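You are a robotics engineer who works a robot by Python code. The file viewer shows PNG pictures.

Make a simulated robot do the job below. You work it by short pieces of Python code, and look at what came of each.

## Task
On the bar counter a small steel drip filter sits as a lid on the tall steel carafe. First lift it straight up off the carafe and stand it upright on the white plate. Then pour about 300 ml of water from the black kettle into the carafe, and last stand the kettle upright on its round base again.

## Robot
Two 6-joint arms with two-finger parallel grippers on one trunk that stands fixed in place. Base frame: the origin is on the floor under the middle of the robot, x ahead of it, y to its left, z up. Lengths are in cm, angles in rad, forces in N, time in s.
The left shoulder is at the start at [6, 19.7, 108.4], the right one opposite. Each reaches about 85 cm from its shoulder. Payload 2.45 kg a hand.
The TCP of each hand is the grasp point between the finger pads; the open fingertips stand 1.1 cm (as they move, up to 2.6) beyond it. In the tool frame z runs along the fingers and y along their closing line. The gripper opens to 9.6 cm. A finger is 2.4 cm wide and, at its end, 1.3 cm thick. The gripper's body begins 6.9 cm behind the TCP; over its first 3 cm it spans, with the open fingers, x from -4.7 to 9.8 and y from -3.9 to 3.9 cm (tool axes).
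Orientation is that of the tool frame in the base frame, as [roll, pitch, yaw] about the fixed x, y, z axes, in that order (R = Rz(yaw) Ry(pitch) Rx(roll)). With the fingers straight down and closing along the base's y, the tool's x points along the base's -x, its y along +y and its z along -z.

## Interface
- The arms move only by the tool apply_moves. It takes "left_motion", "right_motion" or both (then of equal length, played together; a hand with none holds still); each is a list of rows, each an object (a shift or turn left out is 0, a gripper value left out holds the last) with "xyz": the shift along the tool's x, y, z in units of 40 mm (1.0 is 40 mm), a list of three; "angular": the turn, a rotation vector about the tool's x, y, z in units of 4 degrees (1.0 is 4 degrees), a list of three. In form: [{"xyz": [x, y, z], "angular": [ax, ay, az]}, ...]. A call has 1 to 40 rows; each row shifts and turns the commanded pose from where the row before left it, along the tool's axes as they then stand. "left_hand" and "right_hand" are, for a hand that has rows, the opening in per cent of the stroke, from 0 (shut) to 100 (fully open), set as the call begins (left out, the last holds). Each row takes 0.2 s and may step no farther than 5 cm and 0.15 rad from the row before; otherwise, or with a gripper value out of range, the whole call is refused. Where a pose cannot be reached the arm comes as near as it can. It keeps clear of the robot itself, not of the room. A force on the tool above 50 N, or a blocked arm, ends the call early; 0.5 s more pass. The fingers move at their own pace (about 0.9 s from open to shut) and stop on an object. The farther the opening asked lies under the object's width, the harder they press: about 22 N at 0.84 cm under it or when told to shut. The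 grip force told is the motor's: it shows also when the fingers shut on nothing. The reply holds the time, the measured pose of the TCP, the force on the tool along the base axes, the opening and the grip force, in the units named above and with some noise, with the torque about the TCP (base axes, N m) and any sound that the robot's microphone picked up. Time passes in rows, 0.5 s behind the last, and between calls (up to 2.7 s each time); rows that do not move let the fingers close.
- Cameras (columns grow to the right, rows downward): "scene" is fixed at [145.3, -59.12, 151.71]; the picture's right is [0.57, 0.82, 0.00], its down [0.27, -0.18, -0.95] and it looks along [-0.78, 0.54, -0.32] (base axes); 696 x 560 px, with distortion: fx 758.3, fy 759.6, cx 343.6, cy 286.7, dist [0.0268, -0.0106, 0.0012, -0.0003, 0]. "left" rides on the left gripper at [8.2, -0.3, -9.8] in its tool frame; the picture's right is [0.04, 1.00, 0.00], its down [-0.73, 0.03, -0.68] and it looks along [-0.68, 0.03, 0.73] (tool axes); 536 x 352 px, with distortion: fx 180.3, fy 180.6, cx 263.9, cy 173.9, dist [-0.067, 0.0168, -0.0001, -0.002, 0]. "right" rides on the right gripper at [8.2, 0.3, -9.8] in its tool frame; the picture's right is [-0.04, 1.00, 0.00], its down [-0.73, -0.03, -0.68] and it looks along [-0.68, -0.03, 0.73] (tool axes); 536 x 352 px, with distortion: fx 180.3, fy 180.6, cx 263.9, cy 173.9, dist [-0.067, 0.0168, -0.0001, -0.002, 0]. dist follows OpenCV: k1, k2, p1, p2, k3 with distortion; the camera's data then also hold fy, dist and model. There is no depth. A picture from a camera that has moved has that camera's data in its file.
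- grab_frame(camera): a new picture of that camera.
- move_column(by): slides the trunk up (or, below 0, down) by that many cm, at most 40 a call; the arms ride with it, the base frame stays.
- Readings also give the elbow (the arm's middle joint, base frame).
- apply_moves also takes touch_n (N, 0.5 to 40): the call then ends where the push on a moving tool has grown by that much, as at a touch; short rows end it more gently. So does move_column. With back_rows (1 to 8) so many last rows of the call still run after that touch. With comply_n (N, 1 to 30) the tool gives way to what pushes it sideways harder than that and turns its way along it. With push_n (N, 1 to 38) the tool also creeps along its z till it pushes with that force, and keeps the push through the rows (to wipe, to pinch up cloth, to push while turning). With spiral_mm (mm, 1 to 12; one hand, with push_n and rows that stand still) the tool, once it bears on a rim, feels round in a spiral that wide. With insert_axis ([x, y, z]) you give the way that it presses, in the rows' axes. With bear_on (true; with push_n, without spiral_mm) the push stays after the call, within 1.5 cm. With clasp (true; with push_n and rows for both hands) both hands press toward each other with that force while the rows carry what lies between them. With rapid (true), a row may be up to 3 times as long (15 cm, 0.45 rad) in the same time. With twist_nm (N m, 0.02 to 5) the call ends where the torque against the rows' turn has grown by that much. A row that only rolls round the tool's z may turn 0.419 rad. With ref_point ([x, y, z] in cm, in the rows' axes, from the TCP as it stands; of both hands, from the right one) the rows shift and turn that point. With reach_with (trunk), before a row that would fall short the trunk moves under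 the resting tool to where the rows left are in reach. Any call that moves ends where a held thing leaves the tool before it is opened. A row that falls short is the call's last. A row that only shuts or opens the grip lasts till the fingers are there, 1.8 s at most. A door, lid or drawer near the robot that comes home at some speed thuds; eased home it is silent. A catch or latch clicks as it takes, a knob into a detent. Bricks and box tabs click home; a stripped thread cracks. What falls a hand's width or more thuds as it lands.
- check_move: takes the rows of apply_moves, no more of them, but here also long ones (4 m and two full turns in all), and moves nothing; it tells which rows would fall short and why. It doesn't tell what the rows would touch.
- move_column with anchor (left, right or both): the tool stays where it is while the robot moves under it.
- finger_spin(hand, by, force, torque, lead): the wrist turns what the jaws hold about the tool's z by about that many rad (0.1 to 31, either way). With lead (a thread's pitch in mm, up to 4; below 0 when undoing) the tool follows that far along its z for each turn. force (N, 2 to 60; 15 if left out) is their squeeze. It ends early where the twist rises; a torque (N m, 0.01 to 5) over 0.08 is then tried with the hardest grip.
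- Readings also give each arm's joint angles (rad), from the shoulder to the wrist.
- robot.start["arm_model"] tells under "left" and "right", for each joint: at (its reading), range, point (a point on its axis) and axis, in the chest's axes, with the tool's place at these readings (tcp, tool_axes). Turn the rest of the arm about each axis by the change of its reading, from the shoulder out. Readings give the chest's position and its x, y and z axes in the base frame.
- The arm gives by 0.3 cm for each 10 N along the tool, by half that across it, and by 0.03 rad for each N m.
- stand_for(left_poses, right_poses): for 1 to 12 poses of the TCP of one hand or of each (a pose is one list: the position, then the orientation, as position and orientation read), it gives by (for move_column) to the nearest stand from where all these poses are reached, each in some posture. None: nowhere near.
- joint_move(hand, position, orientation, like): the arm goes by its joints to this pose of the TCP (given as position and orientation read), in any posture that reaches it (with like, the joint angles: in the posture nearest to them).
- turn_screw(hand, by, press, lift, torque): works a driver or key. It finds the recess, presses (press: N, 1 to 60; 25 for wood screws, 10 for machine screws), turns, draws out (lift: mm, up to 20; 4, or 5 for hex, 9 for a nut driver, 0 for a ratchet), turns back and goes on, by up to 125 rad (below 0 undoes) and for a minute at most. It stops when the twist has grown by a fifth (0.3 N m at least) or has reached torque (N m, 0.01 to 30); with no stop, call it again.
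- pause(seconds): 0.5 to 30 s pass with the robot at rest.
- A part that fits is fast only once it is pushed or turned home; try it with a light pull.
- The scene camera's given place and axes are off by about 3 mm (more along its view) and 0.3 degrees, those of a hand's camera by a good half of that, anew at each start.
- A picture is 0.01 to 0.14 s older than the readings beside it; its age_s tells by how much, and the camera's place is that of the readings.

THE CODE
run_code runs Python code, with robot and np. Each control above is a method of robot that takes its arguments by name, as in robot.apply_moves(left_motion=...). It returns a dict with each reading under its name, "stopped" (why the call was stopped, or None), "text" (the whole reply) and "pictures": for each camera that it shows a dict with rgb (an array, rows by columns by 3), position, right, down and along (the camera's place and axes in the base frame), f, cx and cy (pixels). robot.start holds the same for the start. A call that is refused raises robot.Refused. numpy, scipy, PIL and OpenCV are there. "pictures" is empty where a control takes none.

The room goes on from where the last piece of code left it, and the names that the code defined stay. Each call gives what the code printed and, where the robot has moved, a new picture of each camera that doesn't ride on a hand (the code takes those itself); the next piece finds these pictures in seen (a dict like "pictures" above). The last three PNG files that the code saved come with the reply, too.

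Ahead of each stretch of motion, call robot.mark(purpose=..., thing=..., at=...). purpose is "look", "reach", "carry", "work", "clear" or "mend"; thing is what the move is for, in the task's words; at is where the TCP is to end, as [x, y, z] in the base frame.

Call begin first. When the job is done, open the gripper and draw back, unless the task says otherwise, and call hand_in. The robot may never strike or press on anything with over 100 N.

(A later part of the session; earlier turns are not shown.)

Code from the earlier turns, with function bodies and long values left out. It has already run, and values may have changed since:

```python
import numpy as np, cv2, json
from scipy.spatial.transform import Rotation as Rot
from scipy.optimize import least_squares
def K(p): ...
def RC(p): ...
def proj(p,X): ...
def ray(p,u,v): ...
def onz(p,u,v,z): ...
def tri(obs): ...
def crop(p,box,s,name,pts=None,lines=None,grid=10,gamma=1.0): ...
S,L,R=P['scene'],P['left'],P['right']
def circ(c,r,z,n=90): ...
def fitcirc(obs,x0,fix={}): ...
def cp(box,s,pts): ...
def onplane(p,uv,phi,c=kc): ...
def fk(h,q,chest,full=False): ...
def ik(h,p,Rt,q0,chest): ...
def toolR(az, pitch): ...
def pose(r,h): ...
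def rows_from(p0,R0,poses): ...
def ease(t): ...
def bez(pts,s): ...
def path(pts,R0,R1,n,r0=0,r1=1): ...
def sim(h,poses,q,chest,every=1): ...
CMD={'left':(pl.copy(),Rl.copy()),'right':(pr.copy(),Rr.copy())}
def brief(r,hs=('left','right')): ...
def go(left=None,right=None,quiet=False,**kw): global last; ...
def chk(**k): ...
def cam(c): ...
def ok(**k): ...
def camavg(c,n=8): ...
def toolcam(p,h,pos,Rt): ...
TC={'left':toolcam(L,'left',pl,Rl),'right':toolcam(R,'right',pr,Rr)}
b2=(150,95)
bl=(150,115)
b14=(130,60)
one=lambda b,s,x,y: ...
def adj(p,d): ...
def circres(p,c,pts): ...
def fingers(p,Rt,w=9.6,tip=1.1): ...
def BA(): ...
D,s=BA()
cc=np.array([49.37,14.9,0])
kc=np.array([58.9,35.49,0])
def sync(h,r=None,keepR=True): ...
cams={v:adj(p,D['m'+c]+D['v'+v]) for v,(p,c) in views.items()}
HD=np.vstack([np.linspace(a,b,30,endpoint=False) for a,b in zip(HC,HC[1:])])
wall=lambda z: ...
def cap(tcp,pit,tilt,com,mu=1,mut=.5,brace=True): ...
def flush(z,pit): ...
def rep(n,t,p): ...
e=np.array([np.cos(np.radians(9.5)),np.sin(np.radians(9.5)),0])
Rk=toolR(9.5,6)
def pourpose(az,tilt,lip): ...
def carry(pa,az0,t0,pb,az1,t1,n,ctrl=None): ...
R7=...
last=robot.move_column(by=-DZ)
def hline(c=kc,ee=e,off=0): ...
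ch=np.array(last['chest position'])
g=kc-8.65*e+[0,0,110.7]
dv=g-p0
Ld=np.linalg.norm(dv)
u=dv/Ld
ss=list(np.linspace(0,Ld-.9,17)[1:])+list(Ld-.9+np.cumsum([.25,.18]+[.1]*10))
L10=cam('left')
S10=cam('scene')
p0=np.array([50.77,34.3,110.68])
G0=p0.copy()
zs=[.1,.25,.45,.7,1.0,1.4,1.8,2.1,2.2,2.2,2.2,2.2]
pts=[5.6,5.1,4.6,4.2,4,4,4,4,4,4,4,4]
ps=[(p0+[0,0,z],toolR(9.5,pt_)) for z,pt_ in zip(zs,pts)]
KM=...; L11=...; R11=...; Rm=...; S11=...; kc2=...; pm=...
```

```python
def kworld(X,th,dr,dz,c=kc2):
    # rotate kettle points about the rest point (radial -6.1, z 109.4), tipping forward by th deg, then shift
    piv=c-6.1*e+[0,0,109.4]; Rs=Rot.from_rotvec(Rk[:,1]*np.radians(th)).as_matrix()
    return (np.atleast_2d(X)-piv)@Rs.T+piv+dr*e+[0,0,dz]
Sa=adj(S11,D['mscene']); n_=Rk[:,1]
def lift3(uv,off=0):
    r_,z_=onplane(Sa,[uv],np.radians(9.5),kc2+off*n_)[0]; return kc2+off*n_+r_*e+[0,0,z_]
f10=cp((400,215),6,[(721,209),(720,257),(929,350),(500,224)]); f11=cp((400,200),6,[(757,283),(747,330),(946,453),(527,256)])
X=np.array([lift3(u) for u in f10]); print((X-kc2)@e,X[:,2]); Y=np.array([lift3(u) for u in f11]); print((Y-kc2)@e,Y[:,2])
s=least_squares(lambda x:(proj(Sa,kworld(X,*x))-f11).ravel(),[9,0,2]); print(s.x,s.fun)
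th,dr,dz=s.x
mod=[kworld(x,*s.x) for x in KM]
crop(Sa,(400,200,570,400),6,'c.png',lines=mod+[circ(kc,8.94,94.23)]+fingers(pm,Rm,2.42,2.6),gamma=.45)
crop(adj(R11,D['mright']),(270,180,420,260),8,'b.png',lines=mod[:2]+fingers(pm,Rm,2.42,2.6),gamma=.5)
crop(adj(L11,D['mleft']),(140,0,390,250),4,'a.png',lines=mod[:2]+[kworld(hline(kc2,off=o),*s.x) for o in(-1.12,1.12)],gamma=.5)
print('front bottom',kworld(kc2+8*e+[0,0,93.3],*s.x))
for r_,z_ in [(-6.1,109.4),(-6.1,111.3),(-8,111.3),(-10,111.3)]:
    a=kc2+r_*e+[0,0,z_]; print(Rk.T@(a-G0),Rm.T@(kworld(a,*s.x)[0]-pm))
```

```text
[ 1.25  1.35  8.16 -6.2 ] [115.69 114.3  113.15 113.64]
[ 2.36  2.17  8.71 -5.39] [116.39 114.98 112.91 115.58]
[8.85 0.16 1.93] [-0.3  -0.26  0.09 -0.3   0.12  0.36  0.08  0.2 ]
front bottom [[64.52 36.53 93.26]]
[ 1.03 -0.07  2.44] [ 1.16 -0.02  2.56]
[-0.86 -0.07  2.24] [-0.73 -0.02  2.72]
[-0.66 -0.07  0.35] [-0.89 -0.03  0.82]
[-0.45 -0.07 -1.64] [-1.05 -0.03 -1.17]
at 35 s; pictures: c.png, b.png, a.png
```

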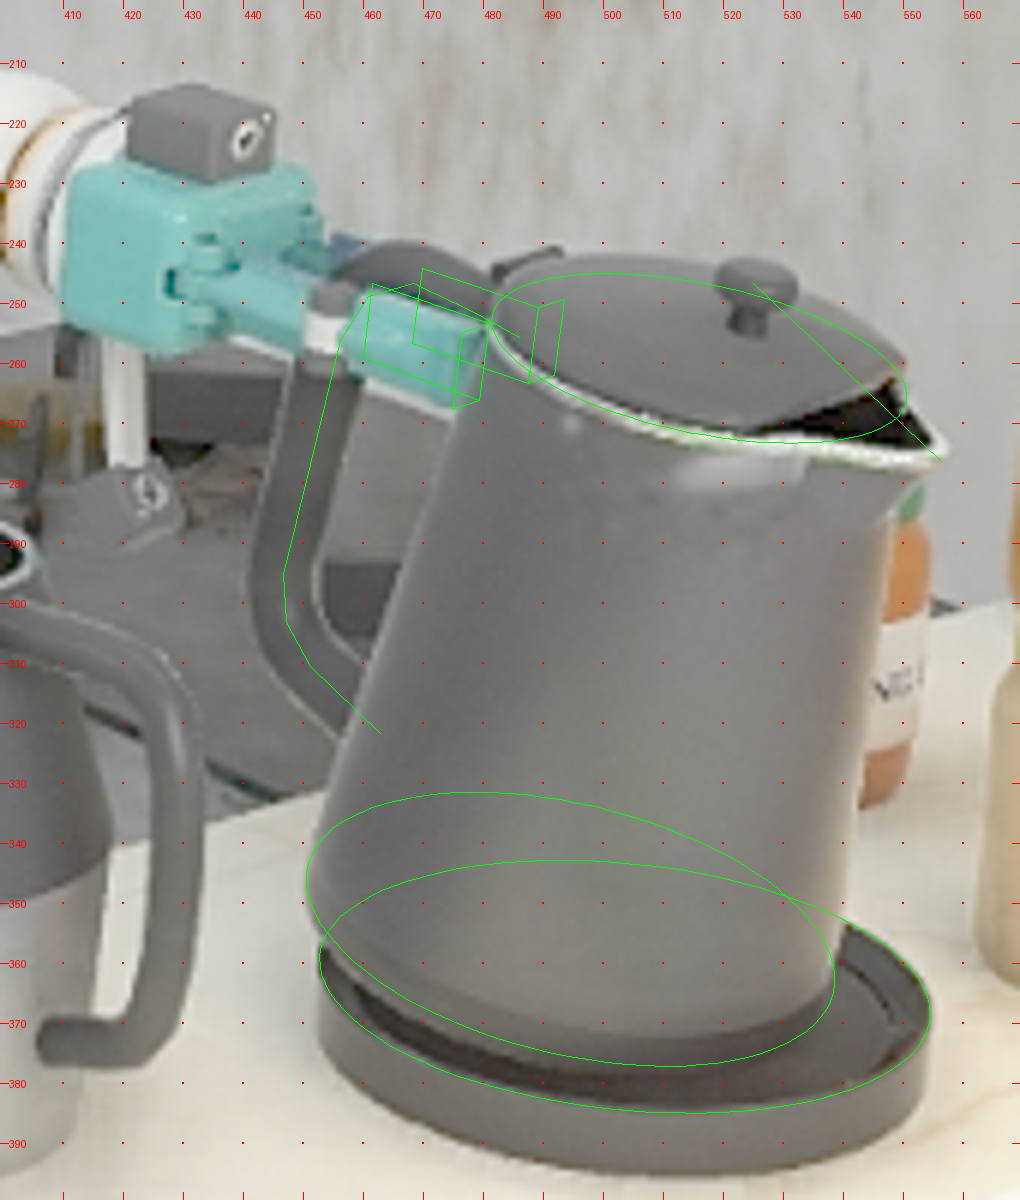

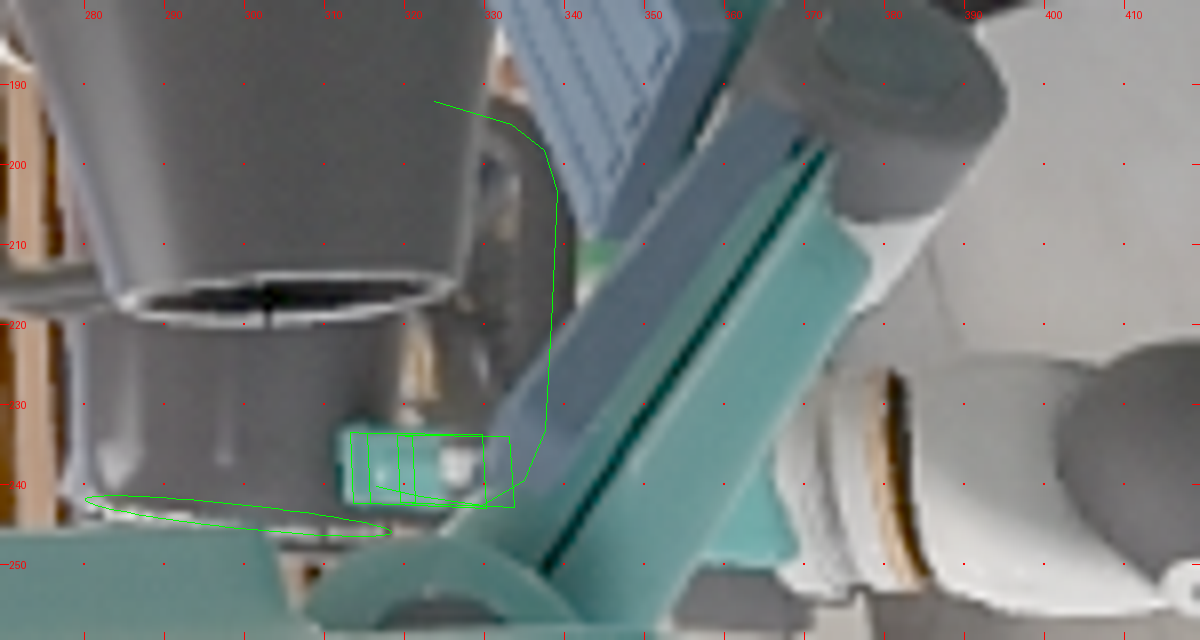

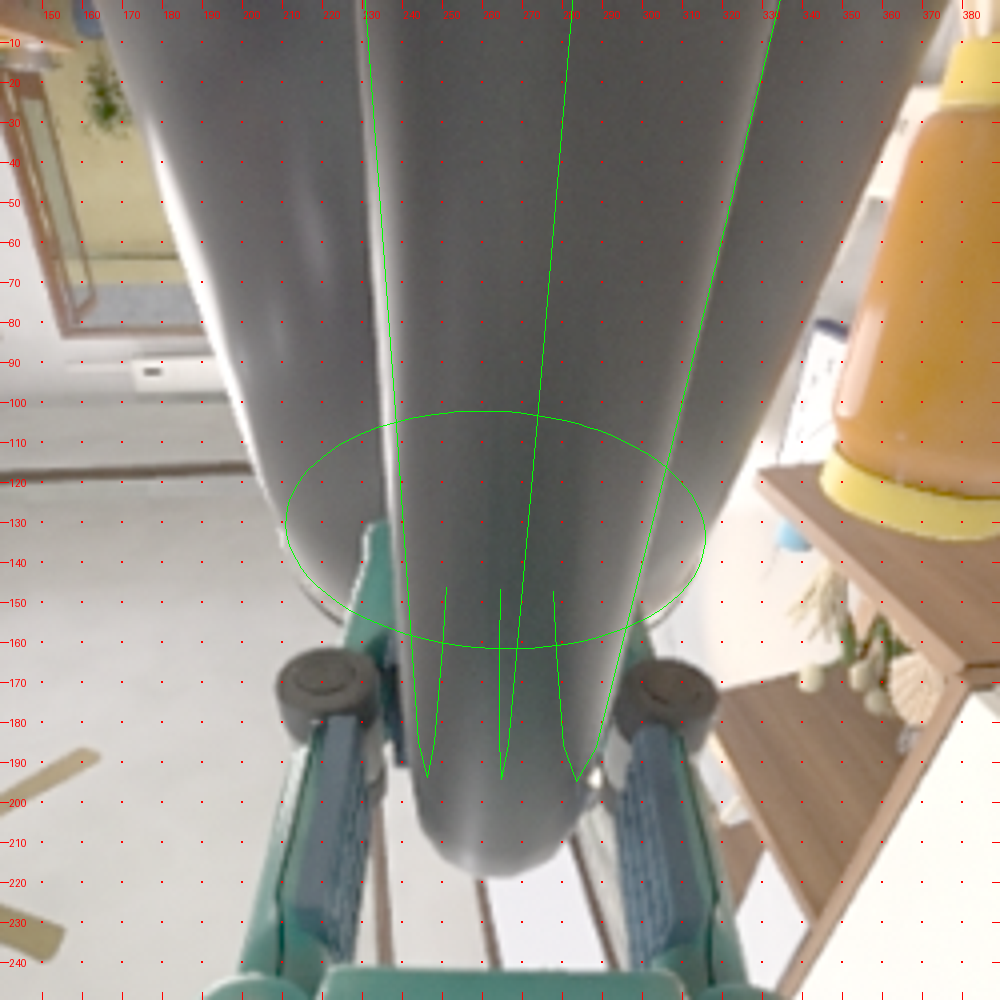

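```python
q=adj(TC['right'],D['mright'])
for uv in cp(b2,6,[(1081,268),(1235,535),(1105,266),(1270,525),(1150,260),(1180,266),(1203,290),(1212,345),(1260,415),(1315,487)]):
    d_=ray(q,*uv); print(uv,[q['position']+d_*(x-q['position'][0])/d_[0] for x in (1.2,.8)])
print('knuckle',[q['position']+ray(q,*uv)*(1.5-q['position'][0])/ray(q,*uv)[0] for uv in cp((250,130),6,[(785,340),(690,320),(870,375),(770,288)])])
print('paddle',tri([(cams['L'],*one(bl,6,933,186)),(cams['R2'],*one(b2,6,963,210))]))
for a_,b_ in (((947,156),(1003,201)),((968,186),(975,233)),((897,187),(952,190))):
    X_,r_=tri([(cams['L'],*one(bl,6,*a_)),(cams['R2'],*one(b2,6,*b_))]); print(X_,r_,(X_-kc)@e,(X_-kc)@n_)
print('green jar',tri([(cams['L'],362,148),(cams['R'],521,110)]))
print('yellow jar',tri([(cams['S'],596.5,242),(cams['R'],497,191),(cams['R1'],*one(b14,4,1174,570))]))
print('bottle',tri([(cams['S'],591,211),(cams['L'],481,166)]))
crop(R7,(310,125,410,265),8,'a.png',gamma=.6)
crop(S,(175,0,290,170),7,'b.png',gamma=.7)
crop(L,(300,125,400,265),8,'c.png',gamma=.6)
```

```text
[329.67 139.17] [array([1.2 , 4.72, 0.89]), array([0.8 , 4.97, 1.51])]
[355.33 183.67] [array([ 1.2 ,  4.92, -3.33]), array([ 0.8 ,  5.18, -2.96])]
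[333.67 138.83] [array([1.2 , 5.01, 0.92]), array([0.8 , 5.28, 1.55])]
[361.17 182.  ] [array([ 1.2 ,  5.26, -3.23]), array([ 0.8 ,  5.55, -2.85])]
[341.17 137.83] [array([1.2 , 5.56, 1.02]), array([0.8 , 5.86, 1.66])]
[346.17 138.83] [array([1.2 , 5.86, 0.88]), array([0.8 , 6.18, 1.51])]
[350.   142.83] [array([1.2 , 5.95, 0.38]), array([0.8 , 6.28, 0.98])]
[351.5 152. ] [array([ 1.2 ,  5.69, -0.63]), array([ 0.8,  6. , -0.1])]
[359.5  163.67] [array([ 1.2 ,  5.75, -1.77]), array([ 0.8 ,  6.06, -1.3 ])]
[368.67 175.67] [array([ 1.2 ,  5.86, -2.78]), array([ 0.8 ,  6.18, -2.37])]
knuckle [array([ 1.5 ,  5.88, -3.83]), array([ 1.5 ,  5.19, -3.58]), array([ 1.5 ,  6.38, -4.23]), array([ 1.5 ,  6.03, -3.24])]
paddle (array([51.87, 44.05, 95.56]), [array([-0. , -0.2]), array([-0.1,  0.2])])
[50.11 44.38 95.57] [array([-0. , -0.3]), array([-0.2,  0.2])] -7.202173750027696 10.223322366039776
[51.82 45.77 95.71] [array([0. , 0.2]), array([ 0.1, -0.2])] -5.286021894494001 11.307136617206071
[51.82 42.23 95.71] [array([-0.1, -0.5]), array([-0.3,  0.5])] -5.870454248385187 7.813141844084636
green jar (array([ 47.93,  57.3 , 101.8 ]), [array([0. , 0.4]), array([-0.1, -0.4])])
yellow jar (array([ 63.05,  52.43, 114.89]), [array([-0.3,  0.9]), array([1.1, 0.4]), array([-0.3,  0. ])])
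bottle (array([ 43.11,  76.29, 113.52]), [array([-0.2,  0.5]), array([0.6, 0.5])])
at 35 s; pictures: a.png, b.png, c.png
```

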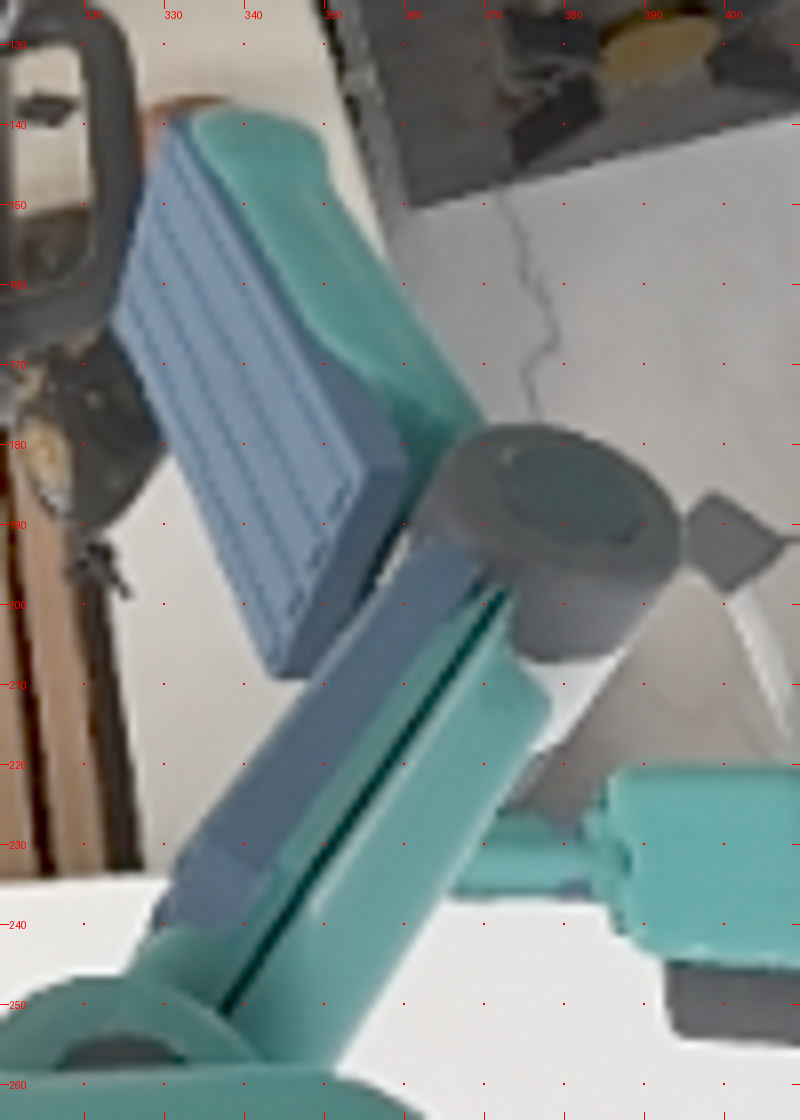

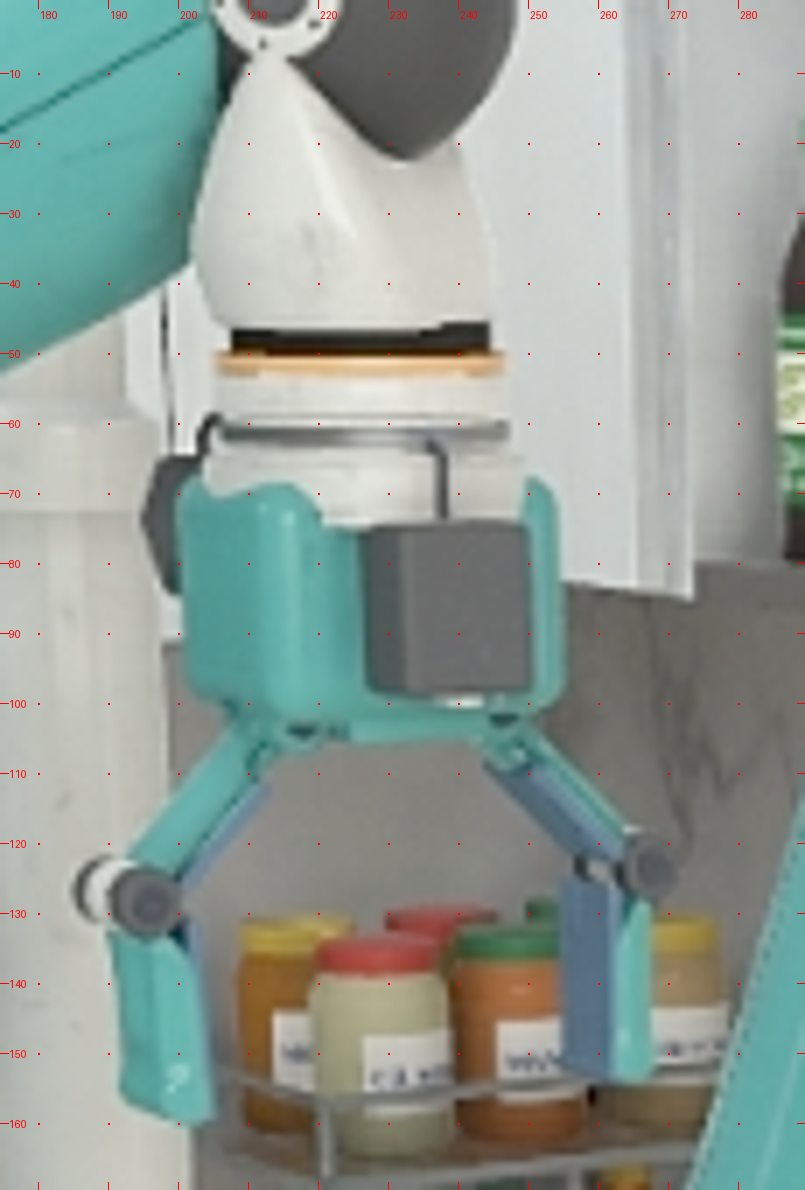

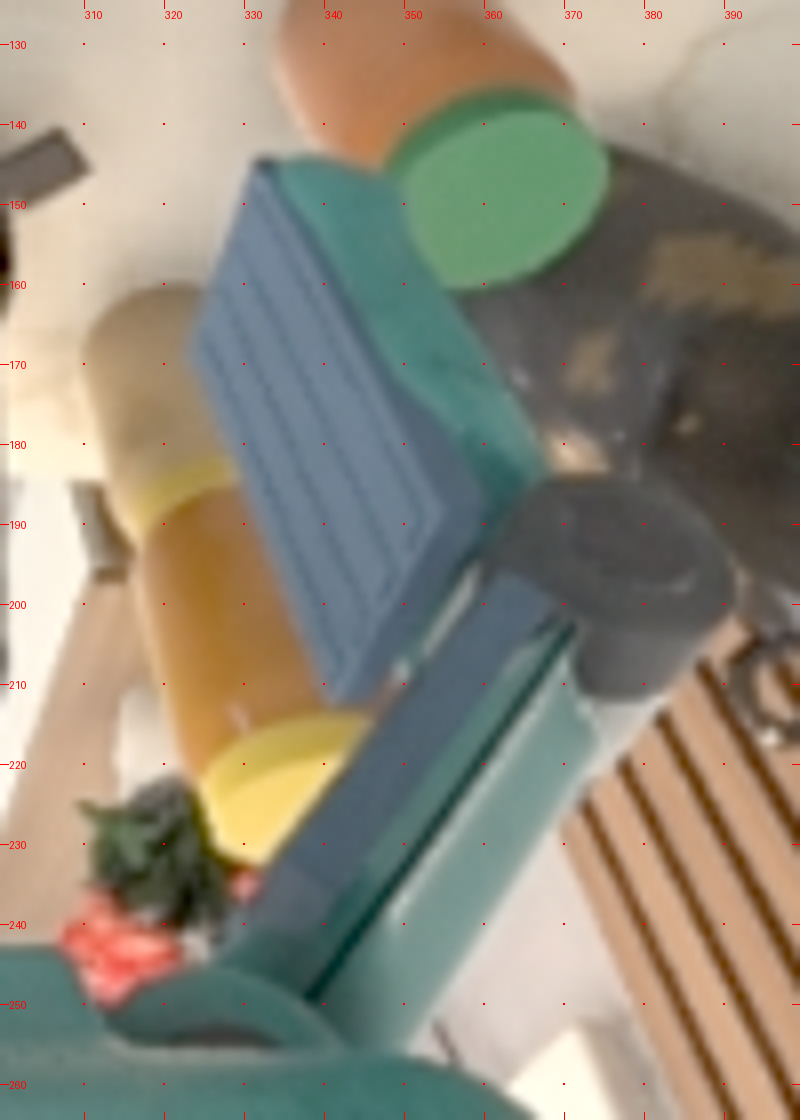

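```python
ZB=93.3; bc=np.array([58.93,35.52,ZB])
def KR(psi,th,roll=0): return Rot.from_euler('xyz',[roll,th,psi],degrees=True).as_matrix()
def dirv(a): return np.array([np.cos(np.radians(a)),np.sin(np.radians(a)),0])
Ko=kworld(kc2+[0,0,ZB],th,dr,dz)[0]; Kr=KR(9.5,th)
pm,Rm=pose(last,'left'); Rc=toolR(9.5,4.1)
Tp,TR=Kr.T@(pm-Ko),Kr.T@Rc
fe0=Ko+Kr@[8,0,0]-bc; print('front edge',fe0@e,fe0@n_,fe0[2])
PSI=28.5
down=[]
n=14
for i in range(1,n+1):
    s_=i/n; psi=9.5+(PSI-9.5)*ease(s_/.9); t=th*(1-ease(s_)); a=ease(s_/.55)
    fe=bc+dirv(psi)*((fe0@e)*(1-a)+8*a)+dirv(psi+90)*(fe0@n_)*(1-a)+[0,0,fe0[2]]
    Kr_=KR(psi,t); Ko_=fe-Kr_@[8,0,0]; down.append((Ko_+Kr_@Tp,Kr_@TR))
ch=np.array(last['chest position'])
q=sim('left',down,last['left_joint angles'],ch,3)
# new hold, in the kettle's frame
GAM=-2.5
ER=Rot.from_euler('y',GAM,degrees=True).as_matrix()@np.array([[-1,0,0],[0,0,-1],[0,-1,0.]]).T
Ep=np.array([-9.05,-1.2,104.6-ZB])
Kr1=KR(PSI,0); Eg=bc+Kr1@Ep; Re=Kr1@ER; Epre=Eg-7.3*Re[:,2]; print(Eg,Epre,np.linalg.det(ER))
pd,Rd=down[-1]
swing=path([pd,pd-13*Rd[:,2]+[0,0,1],[37.5,27,109],[41,39,105.5],Epre],Rd,Re,24,.2,1)
q=sim('left',swing+[(Eg,Re),(Eg+[0,0,20],Re)],q,ch,2)
def handpts(w):
    tip=2.6-(5.56-np.sqrt(5.56**2-(w/2-1)**2)); Pn=[]
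    for sg in(-1,1):
        for x in(-1.2,1.2):
            for y in(w/2,w/2+1.3):
                for z in np.linspace(tip,tip-4.3,5): Pn.append([x,sg*y,z,0])
            Pn.append([x*.8,sg*(w/2+1.1),tip-4.95,.7])
            for a in(.33,.66): Pn.append([x*.5,sg*((w/2+1.1)*(1-a)+2.3*a),(tip-4.95)*(1-a)-7.5*a,.7])
    for x in(-2.7,0,2.7):
        for y in(-3.9,0,3.9):
            for z in(-7,-9.5,-12.5): Pn.append([x,y,z,0])
    for z in(-8,-12): Pn+= [[-4.7,1.5,z,0],[-4.7,-1.5,z,0]]
    Pn+=[[8.6,0,-10.5,2.2],[5,0,-12,1.2],[0,0,-15,3.5],[0,0,-18.5,3.6],[0,0,-22.2,4.3]]
    return np.array(Pn,float)
def dcone(X,c,z0,z1,r0,r1):
    rr=np.linalg.norm(X[:,:2]-np.array(c)[:2],axis=1)-np.interp(X[:,2],[z0,z1],[r0,r1]); dz_=np.maximum(z0-X[:,2],X[:,2]-z1)
    return np.where((rr>0)&(dz_>0),np.hypot(rr,dz_),np.maximum(rr,dz_))
def room(X):
    return {'carafe':np.minimum(dcone(X,cc,91.8,100.8,6,6.6),dcone(X,cc,100.8,109,6.6,4.25)),'chandle':dcone(X,cc+8*dirv(10),94,108,2.8,2.8),'jar':dcone(X,[47.9,57.3],91.8,101.9,3.7,3.7),'stack':dcone(X,[63.05,52.4],91.8,115,4.2,4.2),'bottle':dcone(X,[43.1,76.3],91.8,114,3.5,3.5),
      'can':dcone(X,[45,-12.7],91.8,100,3.8,3.8),'base':dcone(X,bc,91.8,94.23,8.94,8.94),'counter':np.hypot(np.maximum(39-X[:,0],0),np.maximum(X[:,2]-91.8,0))}
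HK=np.c_[HD[:,0],np.zeros(len(HD)),HD[:,1]-ZB]
def kdist(X,Ko,Kr):
    Y=(X-Ko)@Kr
    return {'kbody':dcone(Y,[0,0],0,20.6,8.05,5.8),'khandle':np.linalg.norm(Y[:,None]-HK[None],axis=2).min(1)-1.2,'paddle':np.linalg.norm(Y-[-5.6,9.6,2.3],axis=1)-2}
def clear(poses,w,Kp=None):
    H=handpts(w); out={}
    for i,(p,Rt) in enumerate(poses):
        X=H[:,:3]@Rt.T+p; dd=room(X)
        if Kp: dd.update(kdist(X,*Kp))
        for k,v in dd.items(): out.setdefault(k,[]).append((v-H[:,3]).min())
    return {k:np.array(v) for k,v in out.items()}
print({k:round(v.min(),1) for k,v in clear(down,2.4).items()})
c_=clear(swing,6.3,(bc,Kr1)); print({k:round(v.min(),1) for k,v in c_.items()}); print(c_['khandle'],c_['kbody'])
c_=clear([(Epre+(Eg-Epre)*a,Re) for a in np.linspace(0,1,8)],6.3,(bc,Kr1)); print({k:round(v.min(),1) for k,v in c_.items()})
CMD['left']=(pm,Rc); ok(left=down+swing+[(Eg,Re),(Eg+[0,0,20],Re)])
```

```text
front edge 5.678967674767292 0.0753628601297043 -0.0435488440952696
0 [ 50.84  34.22 112.65] [ 0.02 -0.27  2.09 -2.54  0.28  2.21] 0.0
3 [ 51.56  33.77 112.27] [-0.04 -0.23  2.11 -2.44  0.45  2.14] 0.0
6 [ 51.97  32.93 111.55] [-0.14 -0.17  2.16 -2.37  0.72  2.12] 0.0
9 [ 51.54  31.86 110.79] [-0.22 -0.11  2.2  -2.34  0.96  2.13] 0.0
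12 [ 51.26  31.39 110.34] [-0.25 -0.09  2.23 -2.34  1.05  2.16] 0.0
13 [ 51.23  31.37 110.31] [-0.25 -0.09  2.23 -2.35  1.05  2.16] 0.0
[ 51.55  30.15 104.6 ] [ 48.07  36.56 104.6 ] 1.0
0 [ 51.04  31.26 110.3 ] [-0.25 -0.09  2.24 -2.34  1.06  2.16] 0.0
2 [ 49.57  30.5  110.28] [-0.3  -0.12  2.28 -2.31  1.09  2.14] 0.0
4 [ 47.09  29.33 110.2 ] [-0.37 -0.18  2.35 -2.25  1.15  2.11] 0.0
6 [ 44.3   28.39 109.96] [-0.45 -0.27  2.41 -2.16  1.13  2.07] 0.0
8 [ 41.97  28.32 109.48] [-0.46 -0.42  2.44 -2.04  0.94  2.01] 0.0
10 [ 40.67  29.45 108.71] [-0.25 -0.57  2.4  -1.86  0.49  1.9 ] 0.0
12 [ 40.6   31.56 107.73] [ 0.24 -0.58  2.27 -2.17 -0.25  2.31] 0.0
14 [ 41.66  33.97 106.68] [ 0.62 -0.39  2.08 -1.99 -0.87  2.23] 0.0
16 [ 43.43  35.85 105.76] [ 0.75 -0.15  1.86 -1.99 -1.24  2.36] 0.0
18 [ 45.38  36.75 105.12] [ 0.77  0.06  1.66 -1.98 -1.49  2.5 ] 0.0
20 [ 47.02  36.81 104.76] [ 0.75  0.21  1.52 -1.94 -1.63  2.62] 0.0
22 [ 47.95  36.6  104.62] [ 0.73  0.29  1.45 -1.91 -1.7   2.69] 0.0
24 [ 51.55  30.15 104.6 ] [ 0.56  0.28  1.55 -1.88 -1.53  2.67] 0.0
25 [ 51.55  30.15 124.6 ] [ 0.43  0.17  1.21 -1.77 -1.48  3.  ] 4.26
{'carafe': np.float64(4.8), 'chandle': np.float64(10.3), 'jar': np.float64(19.3), 'stack': np.float64(14.0), 'bottle': np.float64(35.9), 'can': np.float64(29.0), 'base': np.float64(9.4), 'counter': np.float64(6.9)}
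{'carafe': np.float64(4.8), 'chandle': np.float64(8.5), 'jar': np.float64(3.0), 'stack': np.float64(11.8), 'bottle': np.float64(13.2), 'can': np.float64(28.8), 'base': np.float64(6.0), 'counter': np.float64(6.8), 'kbody': np.float64(1.1), 'khandle': np.float64(1.7), 'paddle': np.float64(2.7)}
[1.91 1.92 1.9  1.85 1.75 1.66 2.1  2.92 3.73 4.33 4.4  4.26 3.99 3.71 3.45 3.29 3.33 3.33 3.22 3.16 3.1  3.04 3.   2.98] [ 1.1   1.68  2.61  3.81  5.17  6.62  8.04  9.15  9.97 10.46 10.5  10.18  9.58  8.77  7.81  6.78  5.72  4.68  3.71  2.86  2.18  1.69  1.41  1.31]
{'carafe': np.float64(6.5), 'chandle': np.float64(9.9), 'jar': np.float64(2.3), 'stack': np.float64(11.8), 'bottle': np.float64(13.2), 'can': np.float64(37.2), 'base': np.float64(5.5), 'counter': np.float64(7.8), 'kbody': np.float64(0.1), 'khandle': np.float64(0.2), 'paddle': np.float64(2.7)}
left hand would fall short: row 27, 28, 29, 30 (row 27: the arm can't take that pose from this posture; short by 0.8 cm and 0.105 rad; another posture of the arm reaches the last pose; with reach_with the robot looks for a place from which the rows are in reach)
at 35 s; pictures: scene
```

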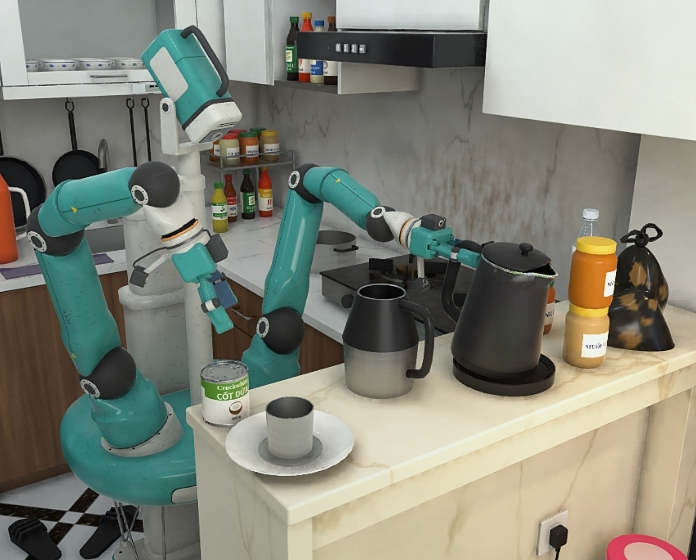

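```python
def toolR3(az,pit,roll): return toolR(az,pit)@Rot.from_euler('z',roll,degrees=True).as_matrix()
def angs(Rt):
    az=np.degrees(np.arctan2(Rt[1,2],Rt[0,2])); pit=np.degrees(np.arcsin(-Rt[2,2])); M=toolR(az,pit).T@Rt; return np.array([az,pit,np.degrees(np.arctan2(M[1,0],M[0,0]))])
print(angs(Rd),angs(Re))
def mkswing(pd,Rd,n=30,bump=32):
    a0,a1=angs(Rd),angs(Re); out=[]
    for i in range(1,n+1):
        s_=i/n; a=a0+(a1-a0)*ease((s_-.22)/.78); a[1]+=bump*np.sin(np.pi*np.clip((s_-.03)/.94,0,1))**2
        out.append((bez([pd,pd-11*Rd[:,2]+[0,0,2],[39,28,110],[42,39,106],Epre],.5*ease(s_)+.5*ease(s_)**.75),toolR3(*a)))
    return out
swing=mkswing(pd,Rd)
q=ik('left',pd,Rd,last['left_joint angles'],ch)[0]
q=sim('left',swing+[(Eg,Re),(Eg+[0,0,20],Re)],q,ch,2)
c_=clear(swing,6.3,(bc,Kr1)); print({k:round(float(v.min()),1) for k,v in c_.items()}); print(c_['khandle'],c_['kbody'])
print('max turn',max(np.linalg.norm(r['angular'])*4 for r in rows_from(pd,Rd,swing)))
LIP=np.array([8.1,0,113.0-ZB])
def kpose_lip(psi,t,lip): Kr_=KR(psi,t); return np.array(lip)-Kr_@LIP,Kr_
def tool_of(Kp,Ep_=None,ER_=None): return Kp[0]+Kp[1]@(Ep if Ep_ is None else Ep_),Kp[1]@(ER if ER_ is None else ER_)
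pours=[tool_of(kpose_lip(PSI,t,cc-1.5*dirv(PSI)+[0,0,112])) for t in (35,50,65,80,90)]
sim('left',pours,q,ch,1)
ok(left=down[3::5]+swing+[(Eg,Re),(Eg+[0,0,20],Re)]+pours)
```

```text
[28.5  -4.75  0.  ] [-61.5  -0.  -87.5]
0 [ 50.95  31.22 110.34] [-0.26 -0.09  2.24 -2.34  1.06  2.16] 0.0
2 [ 49.64  30.55 110.47] [-0.31 -0.13  2.26 -2.26  1.06  2.09] 0.0
4 [ 47.81  29.72 110.59] [-0.39 -0.19  2.26 -2.09  1.05  1.95] 0.0
6 [ 45.83  29.05 110.62] [-0.47 -0.24  2.23 -1.86  1.05  1.76] 0.0
8 [ 44.03  28.83 110.46] [-0.51 -0.31  2.18 -1.64  1.02  1.59] 0.0
10 [ 42.66  29.24 110.07] [-0.47 -0.38  2.14 -1.41  0.92  1.42] 0.0
12 [ 41.88  30.28 109.44] [-0.33 -0.45  2.1  -1.12  0.73  1.17] 0.0
14 [ 41.74  31.8  108.62] [-0.05 -0.48  2.06 -0.53  0.52  0.64] 0.0
16 [ 42.2   33.5  107.71] [ 0.29 -0.44  2.01  0.42  0.56 -0.25] 0.0
18 [ 43.12  35.05 106.81] [ 0.55 -0.33  1.94  0.9   0.85 -0.66] 0.0
20 [ 44.31  36.18 106.02] [ 0.69 -0.17  1.84  1.08  1.14 -0.74] 0.0
22 [ 45.57  36.76 105.4 ] [ 0.75 -0.    1.72  1.16  1.37 -0.7 ] 0.0
24 [ 46.7   36.88 104.98] [ 0.75  0.14  1.6   1.2   1.54 -0.61] 0.0
26 [ 47.55  36.74 104.73] [ 0.74  0.24  1.51  1.23  1.65 -0.52] 0.0
28 [ 48.01  36.59 104.61] [ 0.73  0.29  1.45  1.23  1.7  -0.45] 0.0
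30 [ 51.55  30.15 104.6 ] [ 0.56  0.28  1.55  1.27  1.53 -0.47] 0.0
31 [ 51.55  30.15 124.6 ] [0.41 0.31 0.82 1.24 1.6  0.24] 0.0
{'carafe': 4.8, 'chandle': 8.5, 'jar': 3.0, 'stack': 11.8, 'bottle': 13.2, 'can': 29.0, 'base': 6.0, 'counter': 6.9, 'kbody': 1.2, 'khandle': 1.5, 'paddle': 2.7}
[1.93 1.92 1.91 1.86 1.76 1.62 1.47 1.62 2.03 2.36 2.51 2.57 2.53 2.43 2.33 2.19 2.03 2.02 2.16 2.42 2.54 2.63 2.74 2.86 2.95 3.01 3.03 3.03 3.
 2.98] [1.19 1.78 2.57 3.5  4.51 5.55 6.5  7.3  8.01 8.59 9.   9.24 9.3  9.2  8.95 8.6  8.11 7.48 6.78 6.03 5.23 4.39 3.6  2.91 2.34 1.91 1.61 1.43 1.34
 1.31]
max turn 7.236863961018036
0 [ 32.04   4.13 114.96] [-0.38 -0.47  2.28  1.38  0.64  0.4 ] 0.0
1 [ 33.28   4.8  119.74] [-0.41 -0.43  2.09  1.19  0.66  0.91] 0.0
2 [ 35.56   6.04 123.99] [-0.38 -0.35  1.88  1.06  0.74  1.33] 0.0
3 [ 38.74   7.76 127.43] [-0.31 -0.24  1.66  1.01  0.86  1.68] 0.0
4 [ 41.24   9.12 129.15] [-0.25 -0.16  1.51  1.    0.94  1.89] 0.0
every row is in reach
at 35 s; pictures: scene
```

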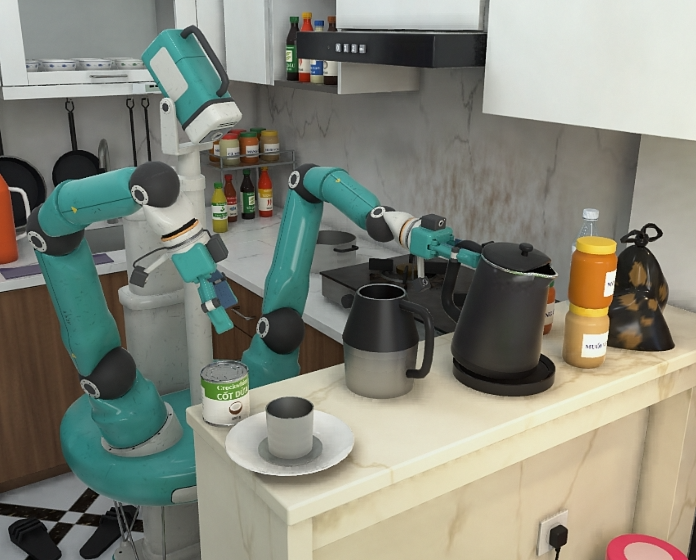

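```python
down2=[(p+[0,0,-.22*ease((i/13-.4)/.6)],Rt) for i,(p,Rt) in enumerate(down)]
down2+= [down2[-1]]*2
robot.mark(purpose='mend',thing='black kettle',at=[float(v) for v in down2[-1][0]])
go(left=down2)
pm,Rm=pose(last,'left'); print(angs(Rm))
KL=[HK[::5],circ([0,0],5.87,112.94-ZB),circ([0,0],7.95,.9),np.array([[1.25,0,115.69-ZB],LIP])]
def kl(Ko,Kr): return [X@Kr.T+Ko for X in KL]
S12=cam('scene'); L12=cam('left')
crop(adj(S12,D['mscene']),(400,200,570,400),6,'c.png',lines=kl(bc,Kr1)+[circ(bc,8.94,94.23)],gamma=.45)
```

```text
t 38.4 stopped None chest [0.13, 0.0, 86.28]
  left [51.29, 31.12, 110.56] [-0.043, 1.479, 0.448] F [-0.8, -1.1, -6.7] M [-0.08, 0.14, -0.07] w 2.42 21.9 q [-0.253, -0.086, 0.0, 2.231, -2.356, 1.056, 2.168]
  > left joints allow a turn about the tool's z of: [5.061, -0.873]
[28.14 -5.25 -0.23]
at 38 s; pictures: scene, c.png
```

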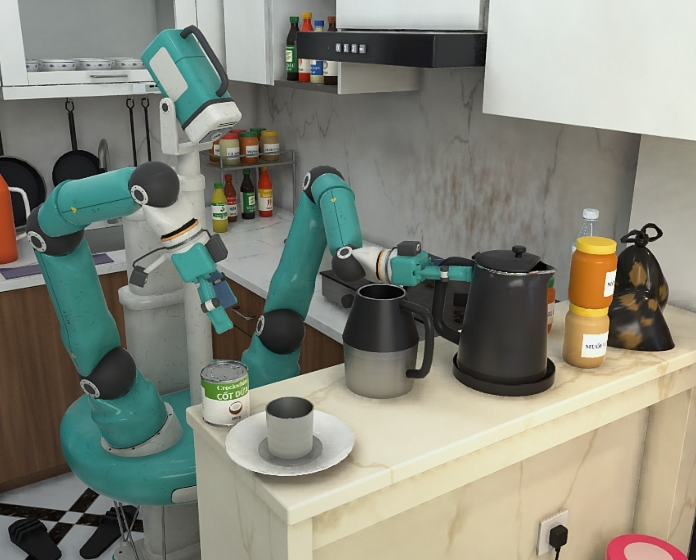

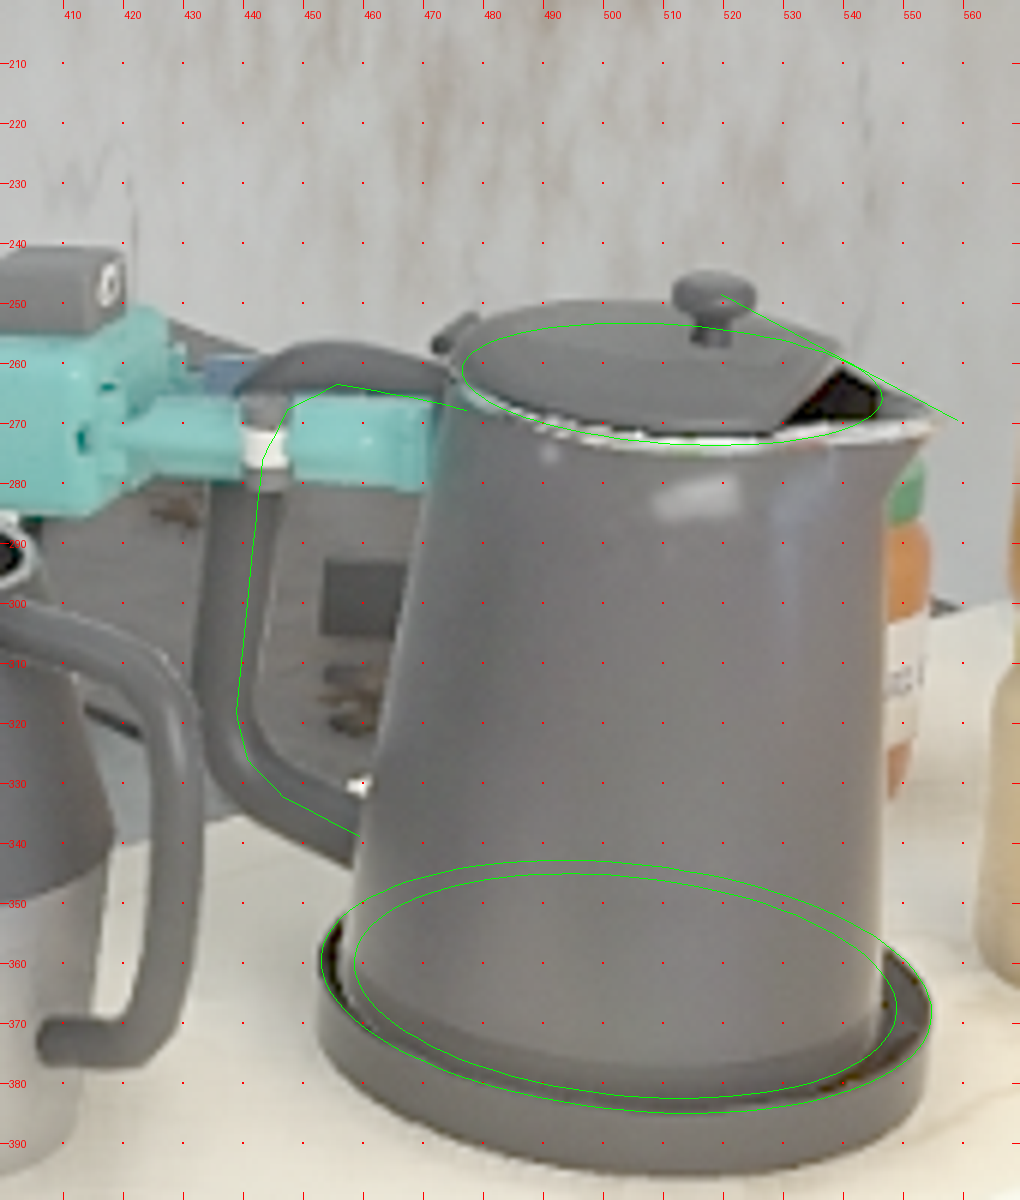

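```python
p0=sync('left'); Rd=CMD['left'][1]
p1=p0+.2*dirv(PSI)+.15*dirv(PSI+90)+[0,0,-.35]
robot.mark(purpose='mend',thing='black kettle',at=[float(v) for v in p1])
go(left=path([p0,p1],Rd,Rd,3))
if last['left_ft_force'][2]>-4:
    go(left=[CMD['left']],left_hand=64)
S13=cam('scene'); L13=cam('left')
crop(adj(S13,D['mscene']),(400,200,570,400),6,'c.png',lines=kl(bc,Kr1)+[circ(bc,8.94,94.23)],gamma=.45)
crop(adj(L13,D['mleft']),(140,0,390,250),4,'a.png',lines=kl(bc,Kr1)[:2],gamma=.5)
```

```text
t 39.3 stopped None chest [0.05, 0.11, 86.33]
  left [51.32, 31.26, 110.28] [-0.021, 1.472, 0.47] F [-0.8, -0.3, 0.4] M [0.07, 0.14, -0.13] w 2.42 21.6 q [-0.241, -0.082, 0.0, 2.234, -2.375, 1.058, 2.183]
  > left joints allow a turn about the tool's z of: [5.061, -0.698]
t 41.8 stopped None chest [0.06, 0.11, 86.32]
  left [51.43, 31.54, 110.04] [-0.011, 1.487, 0.488] F [0.8, -0.6, 0.4] M [0.02, 0.01, -0.04] w 6.15 0.0 q [-0.241, -0.079, 0.0, 2.225, -2.353, 1.054, 2.168]
  > left joints allow a turn about the tool's z of: [5.061, -0.698]
at 42 s; pictures: scene, c.png, a.png
```

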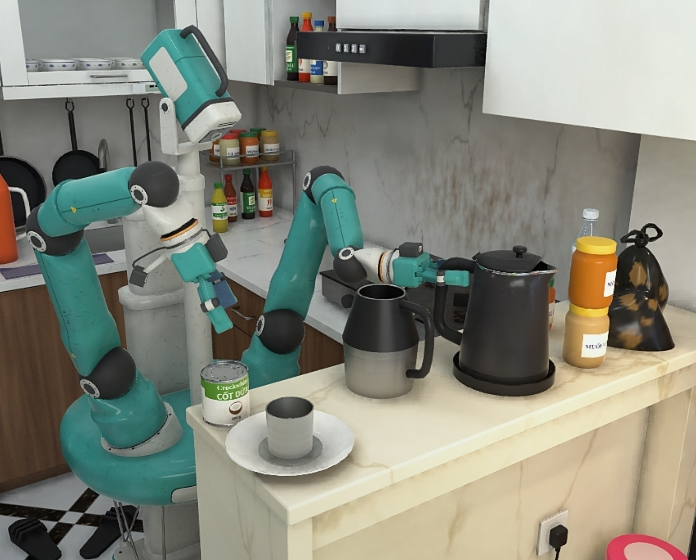

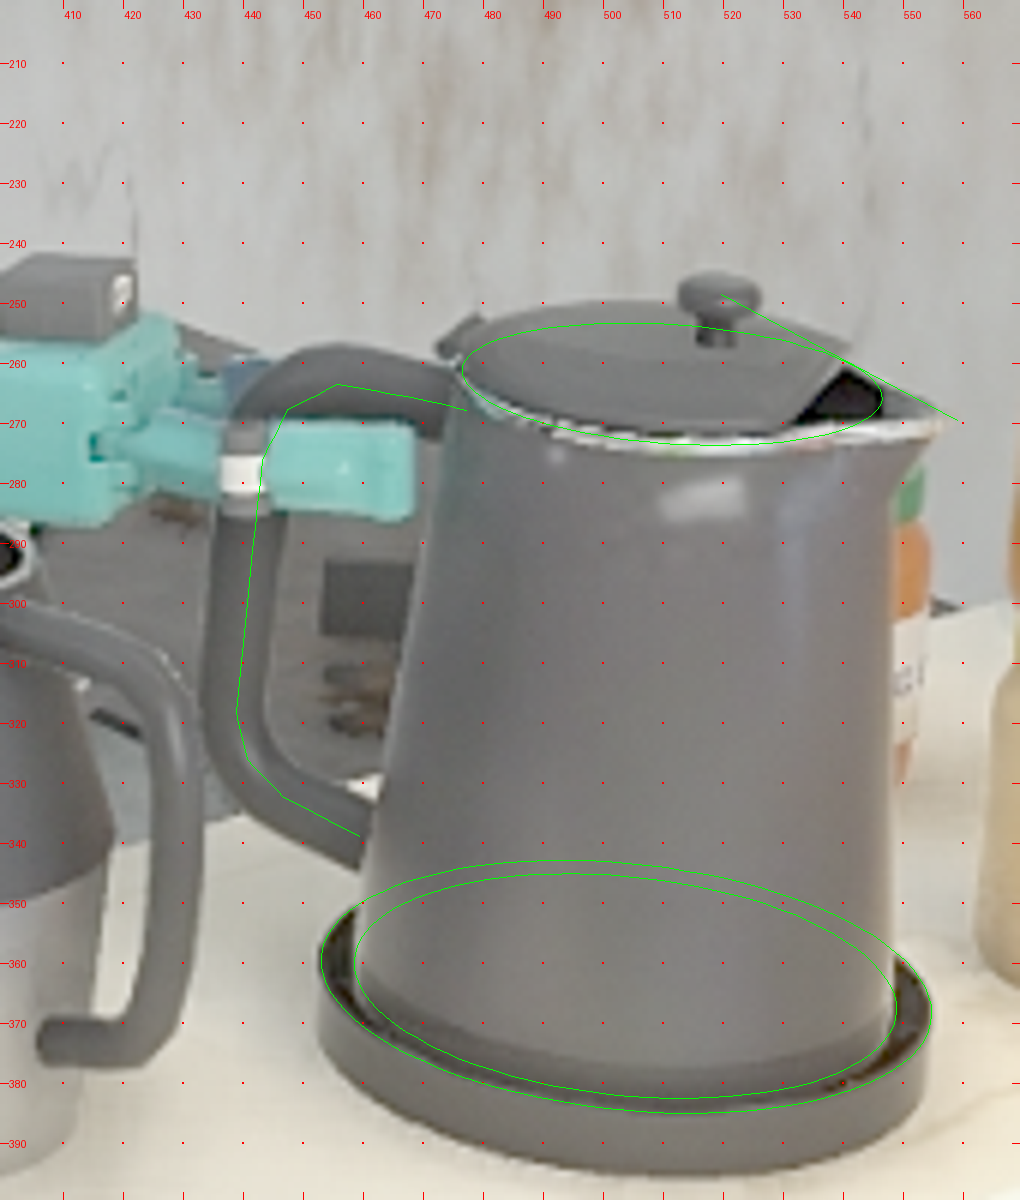

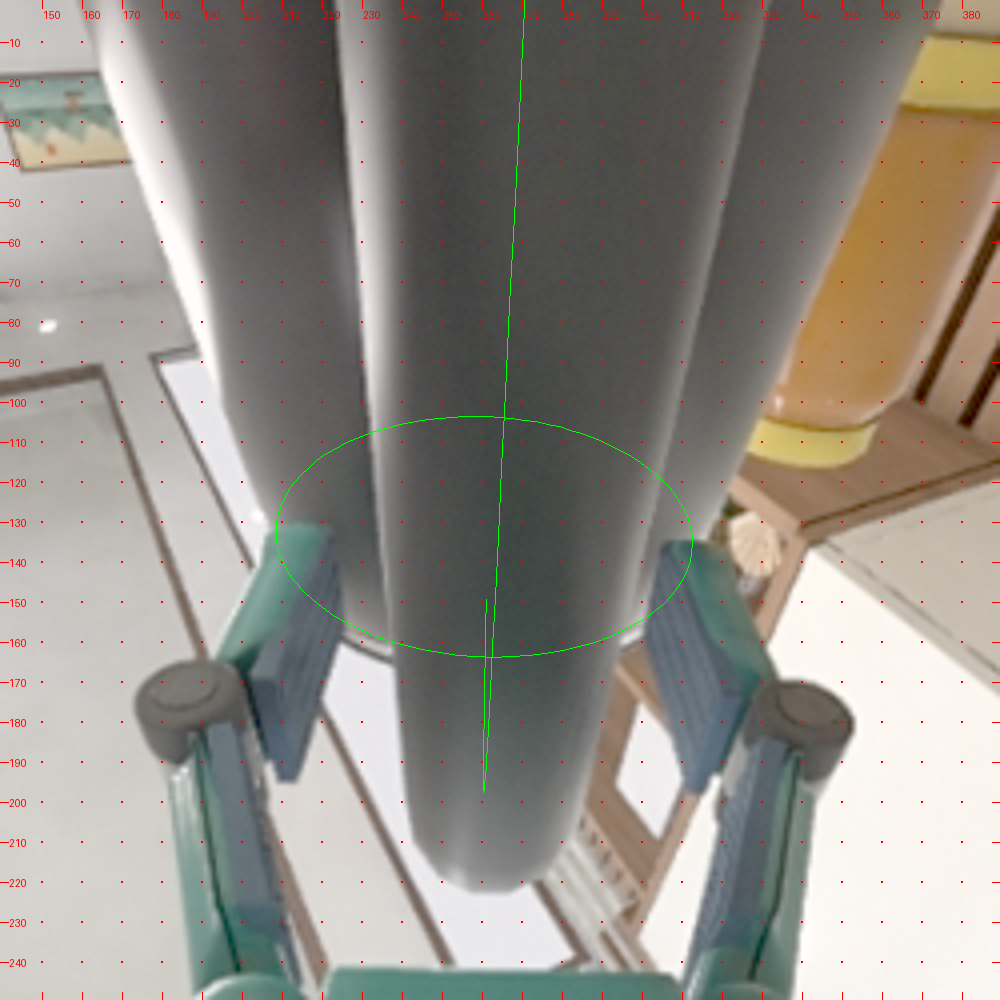

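```python
pd=sync('left'); pd=np.array([51.42,31.45,110.1]); CMD['left']=(pd,Rd)
swing=mkswing(pd,Rd,28)
c_=clear(swing,6.15,(bc,Kr1)); print({k:round(float(v.min()),1) for k,v in c_.items()})
if ok(left=swing):
    robot.mark(purpose='reach',thing='black kettle',at=[float(v) for v in Eg])
    go(left=swing)
    pm,Rm=pose(last,'left'); print(angs(Rm),Epre)
    S14=cam('scene'); L14=cam('left')
    crop(adj(S14,D['mscene']),(380,220,570,400),6,'c.png',lines=kl(bc,Kr1)+fingers(pm,Rm,6.15,2.2),gamma=.45)
    crop(adj(L14,D['mleft']),(120,0,440,260),4,'a.png',lines=kl(bc,Kr1)[:3]+fingers(Eg,Re,8.45,1.55),gamma=.5)
```

```text
{'carafe': 4.7, 'chandle': 8.5, 'jar': 3.0, 'stack': 11.8, 'bottle': 13.2, 'can': 28.9, 'base': 6.1, 'counter': 6.7, 'kbody': 1.0, 'khandle': 1.4, 'paddle': 2.7}
every row is in reach
t 47.8 stopped None chest [0.06, 0.12, 86.32]
  left [48.09, 36.77, 104.36] [-1.567, 0.046, -2.642] F [0.5, 0.9, 0.2] M [-0.02, 0.0, 0.01] w 6.15 0.2 q [0.728, 0.304, 0.0, 1.442, 1.234, 1.709, -0.449]
  > left joints allow a turn about the tool's z of: [2.443, -3.316]
[-61.39  -0.22 -87.36] [ 48.07  36.56 104.6 ]
at 48 s; pictures: scene, c.png, a.png
```

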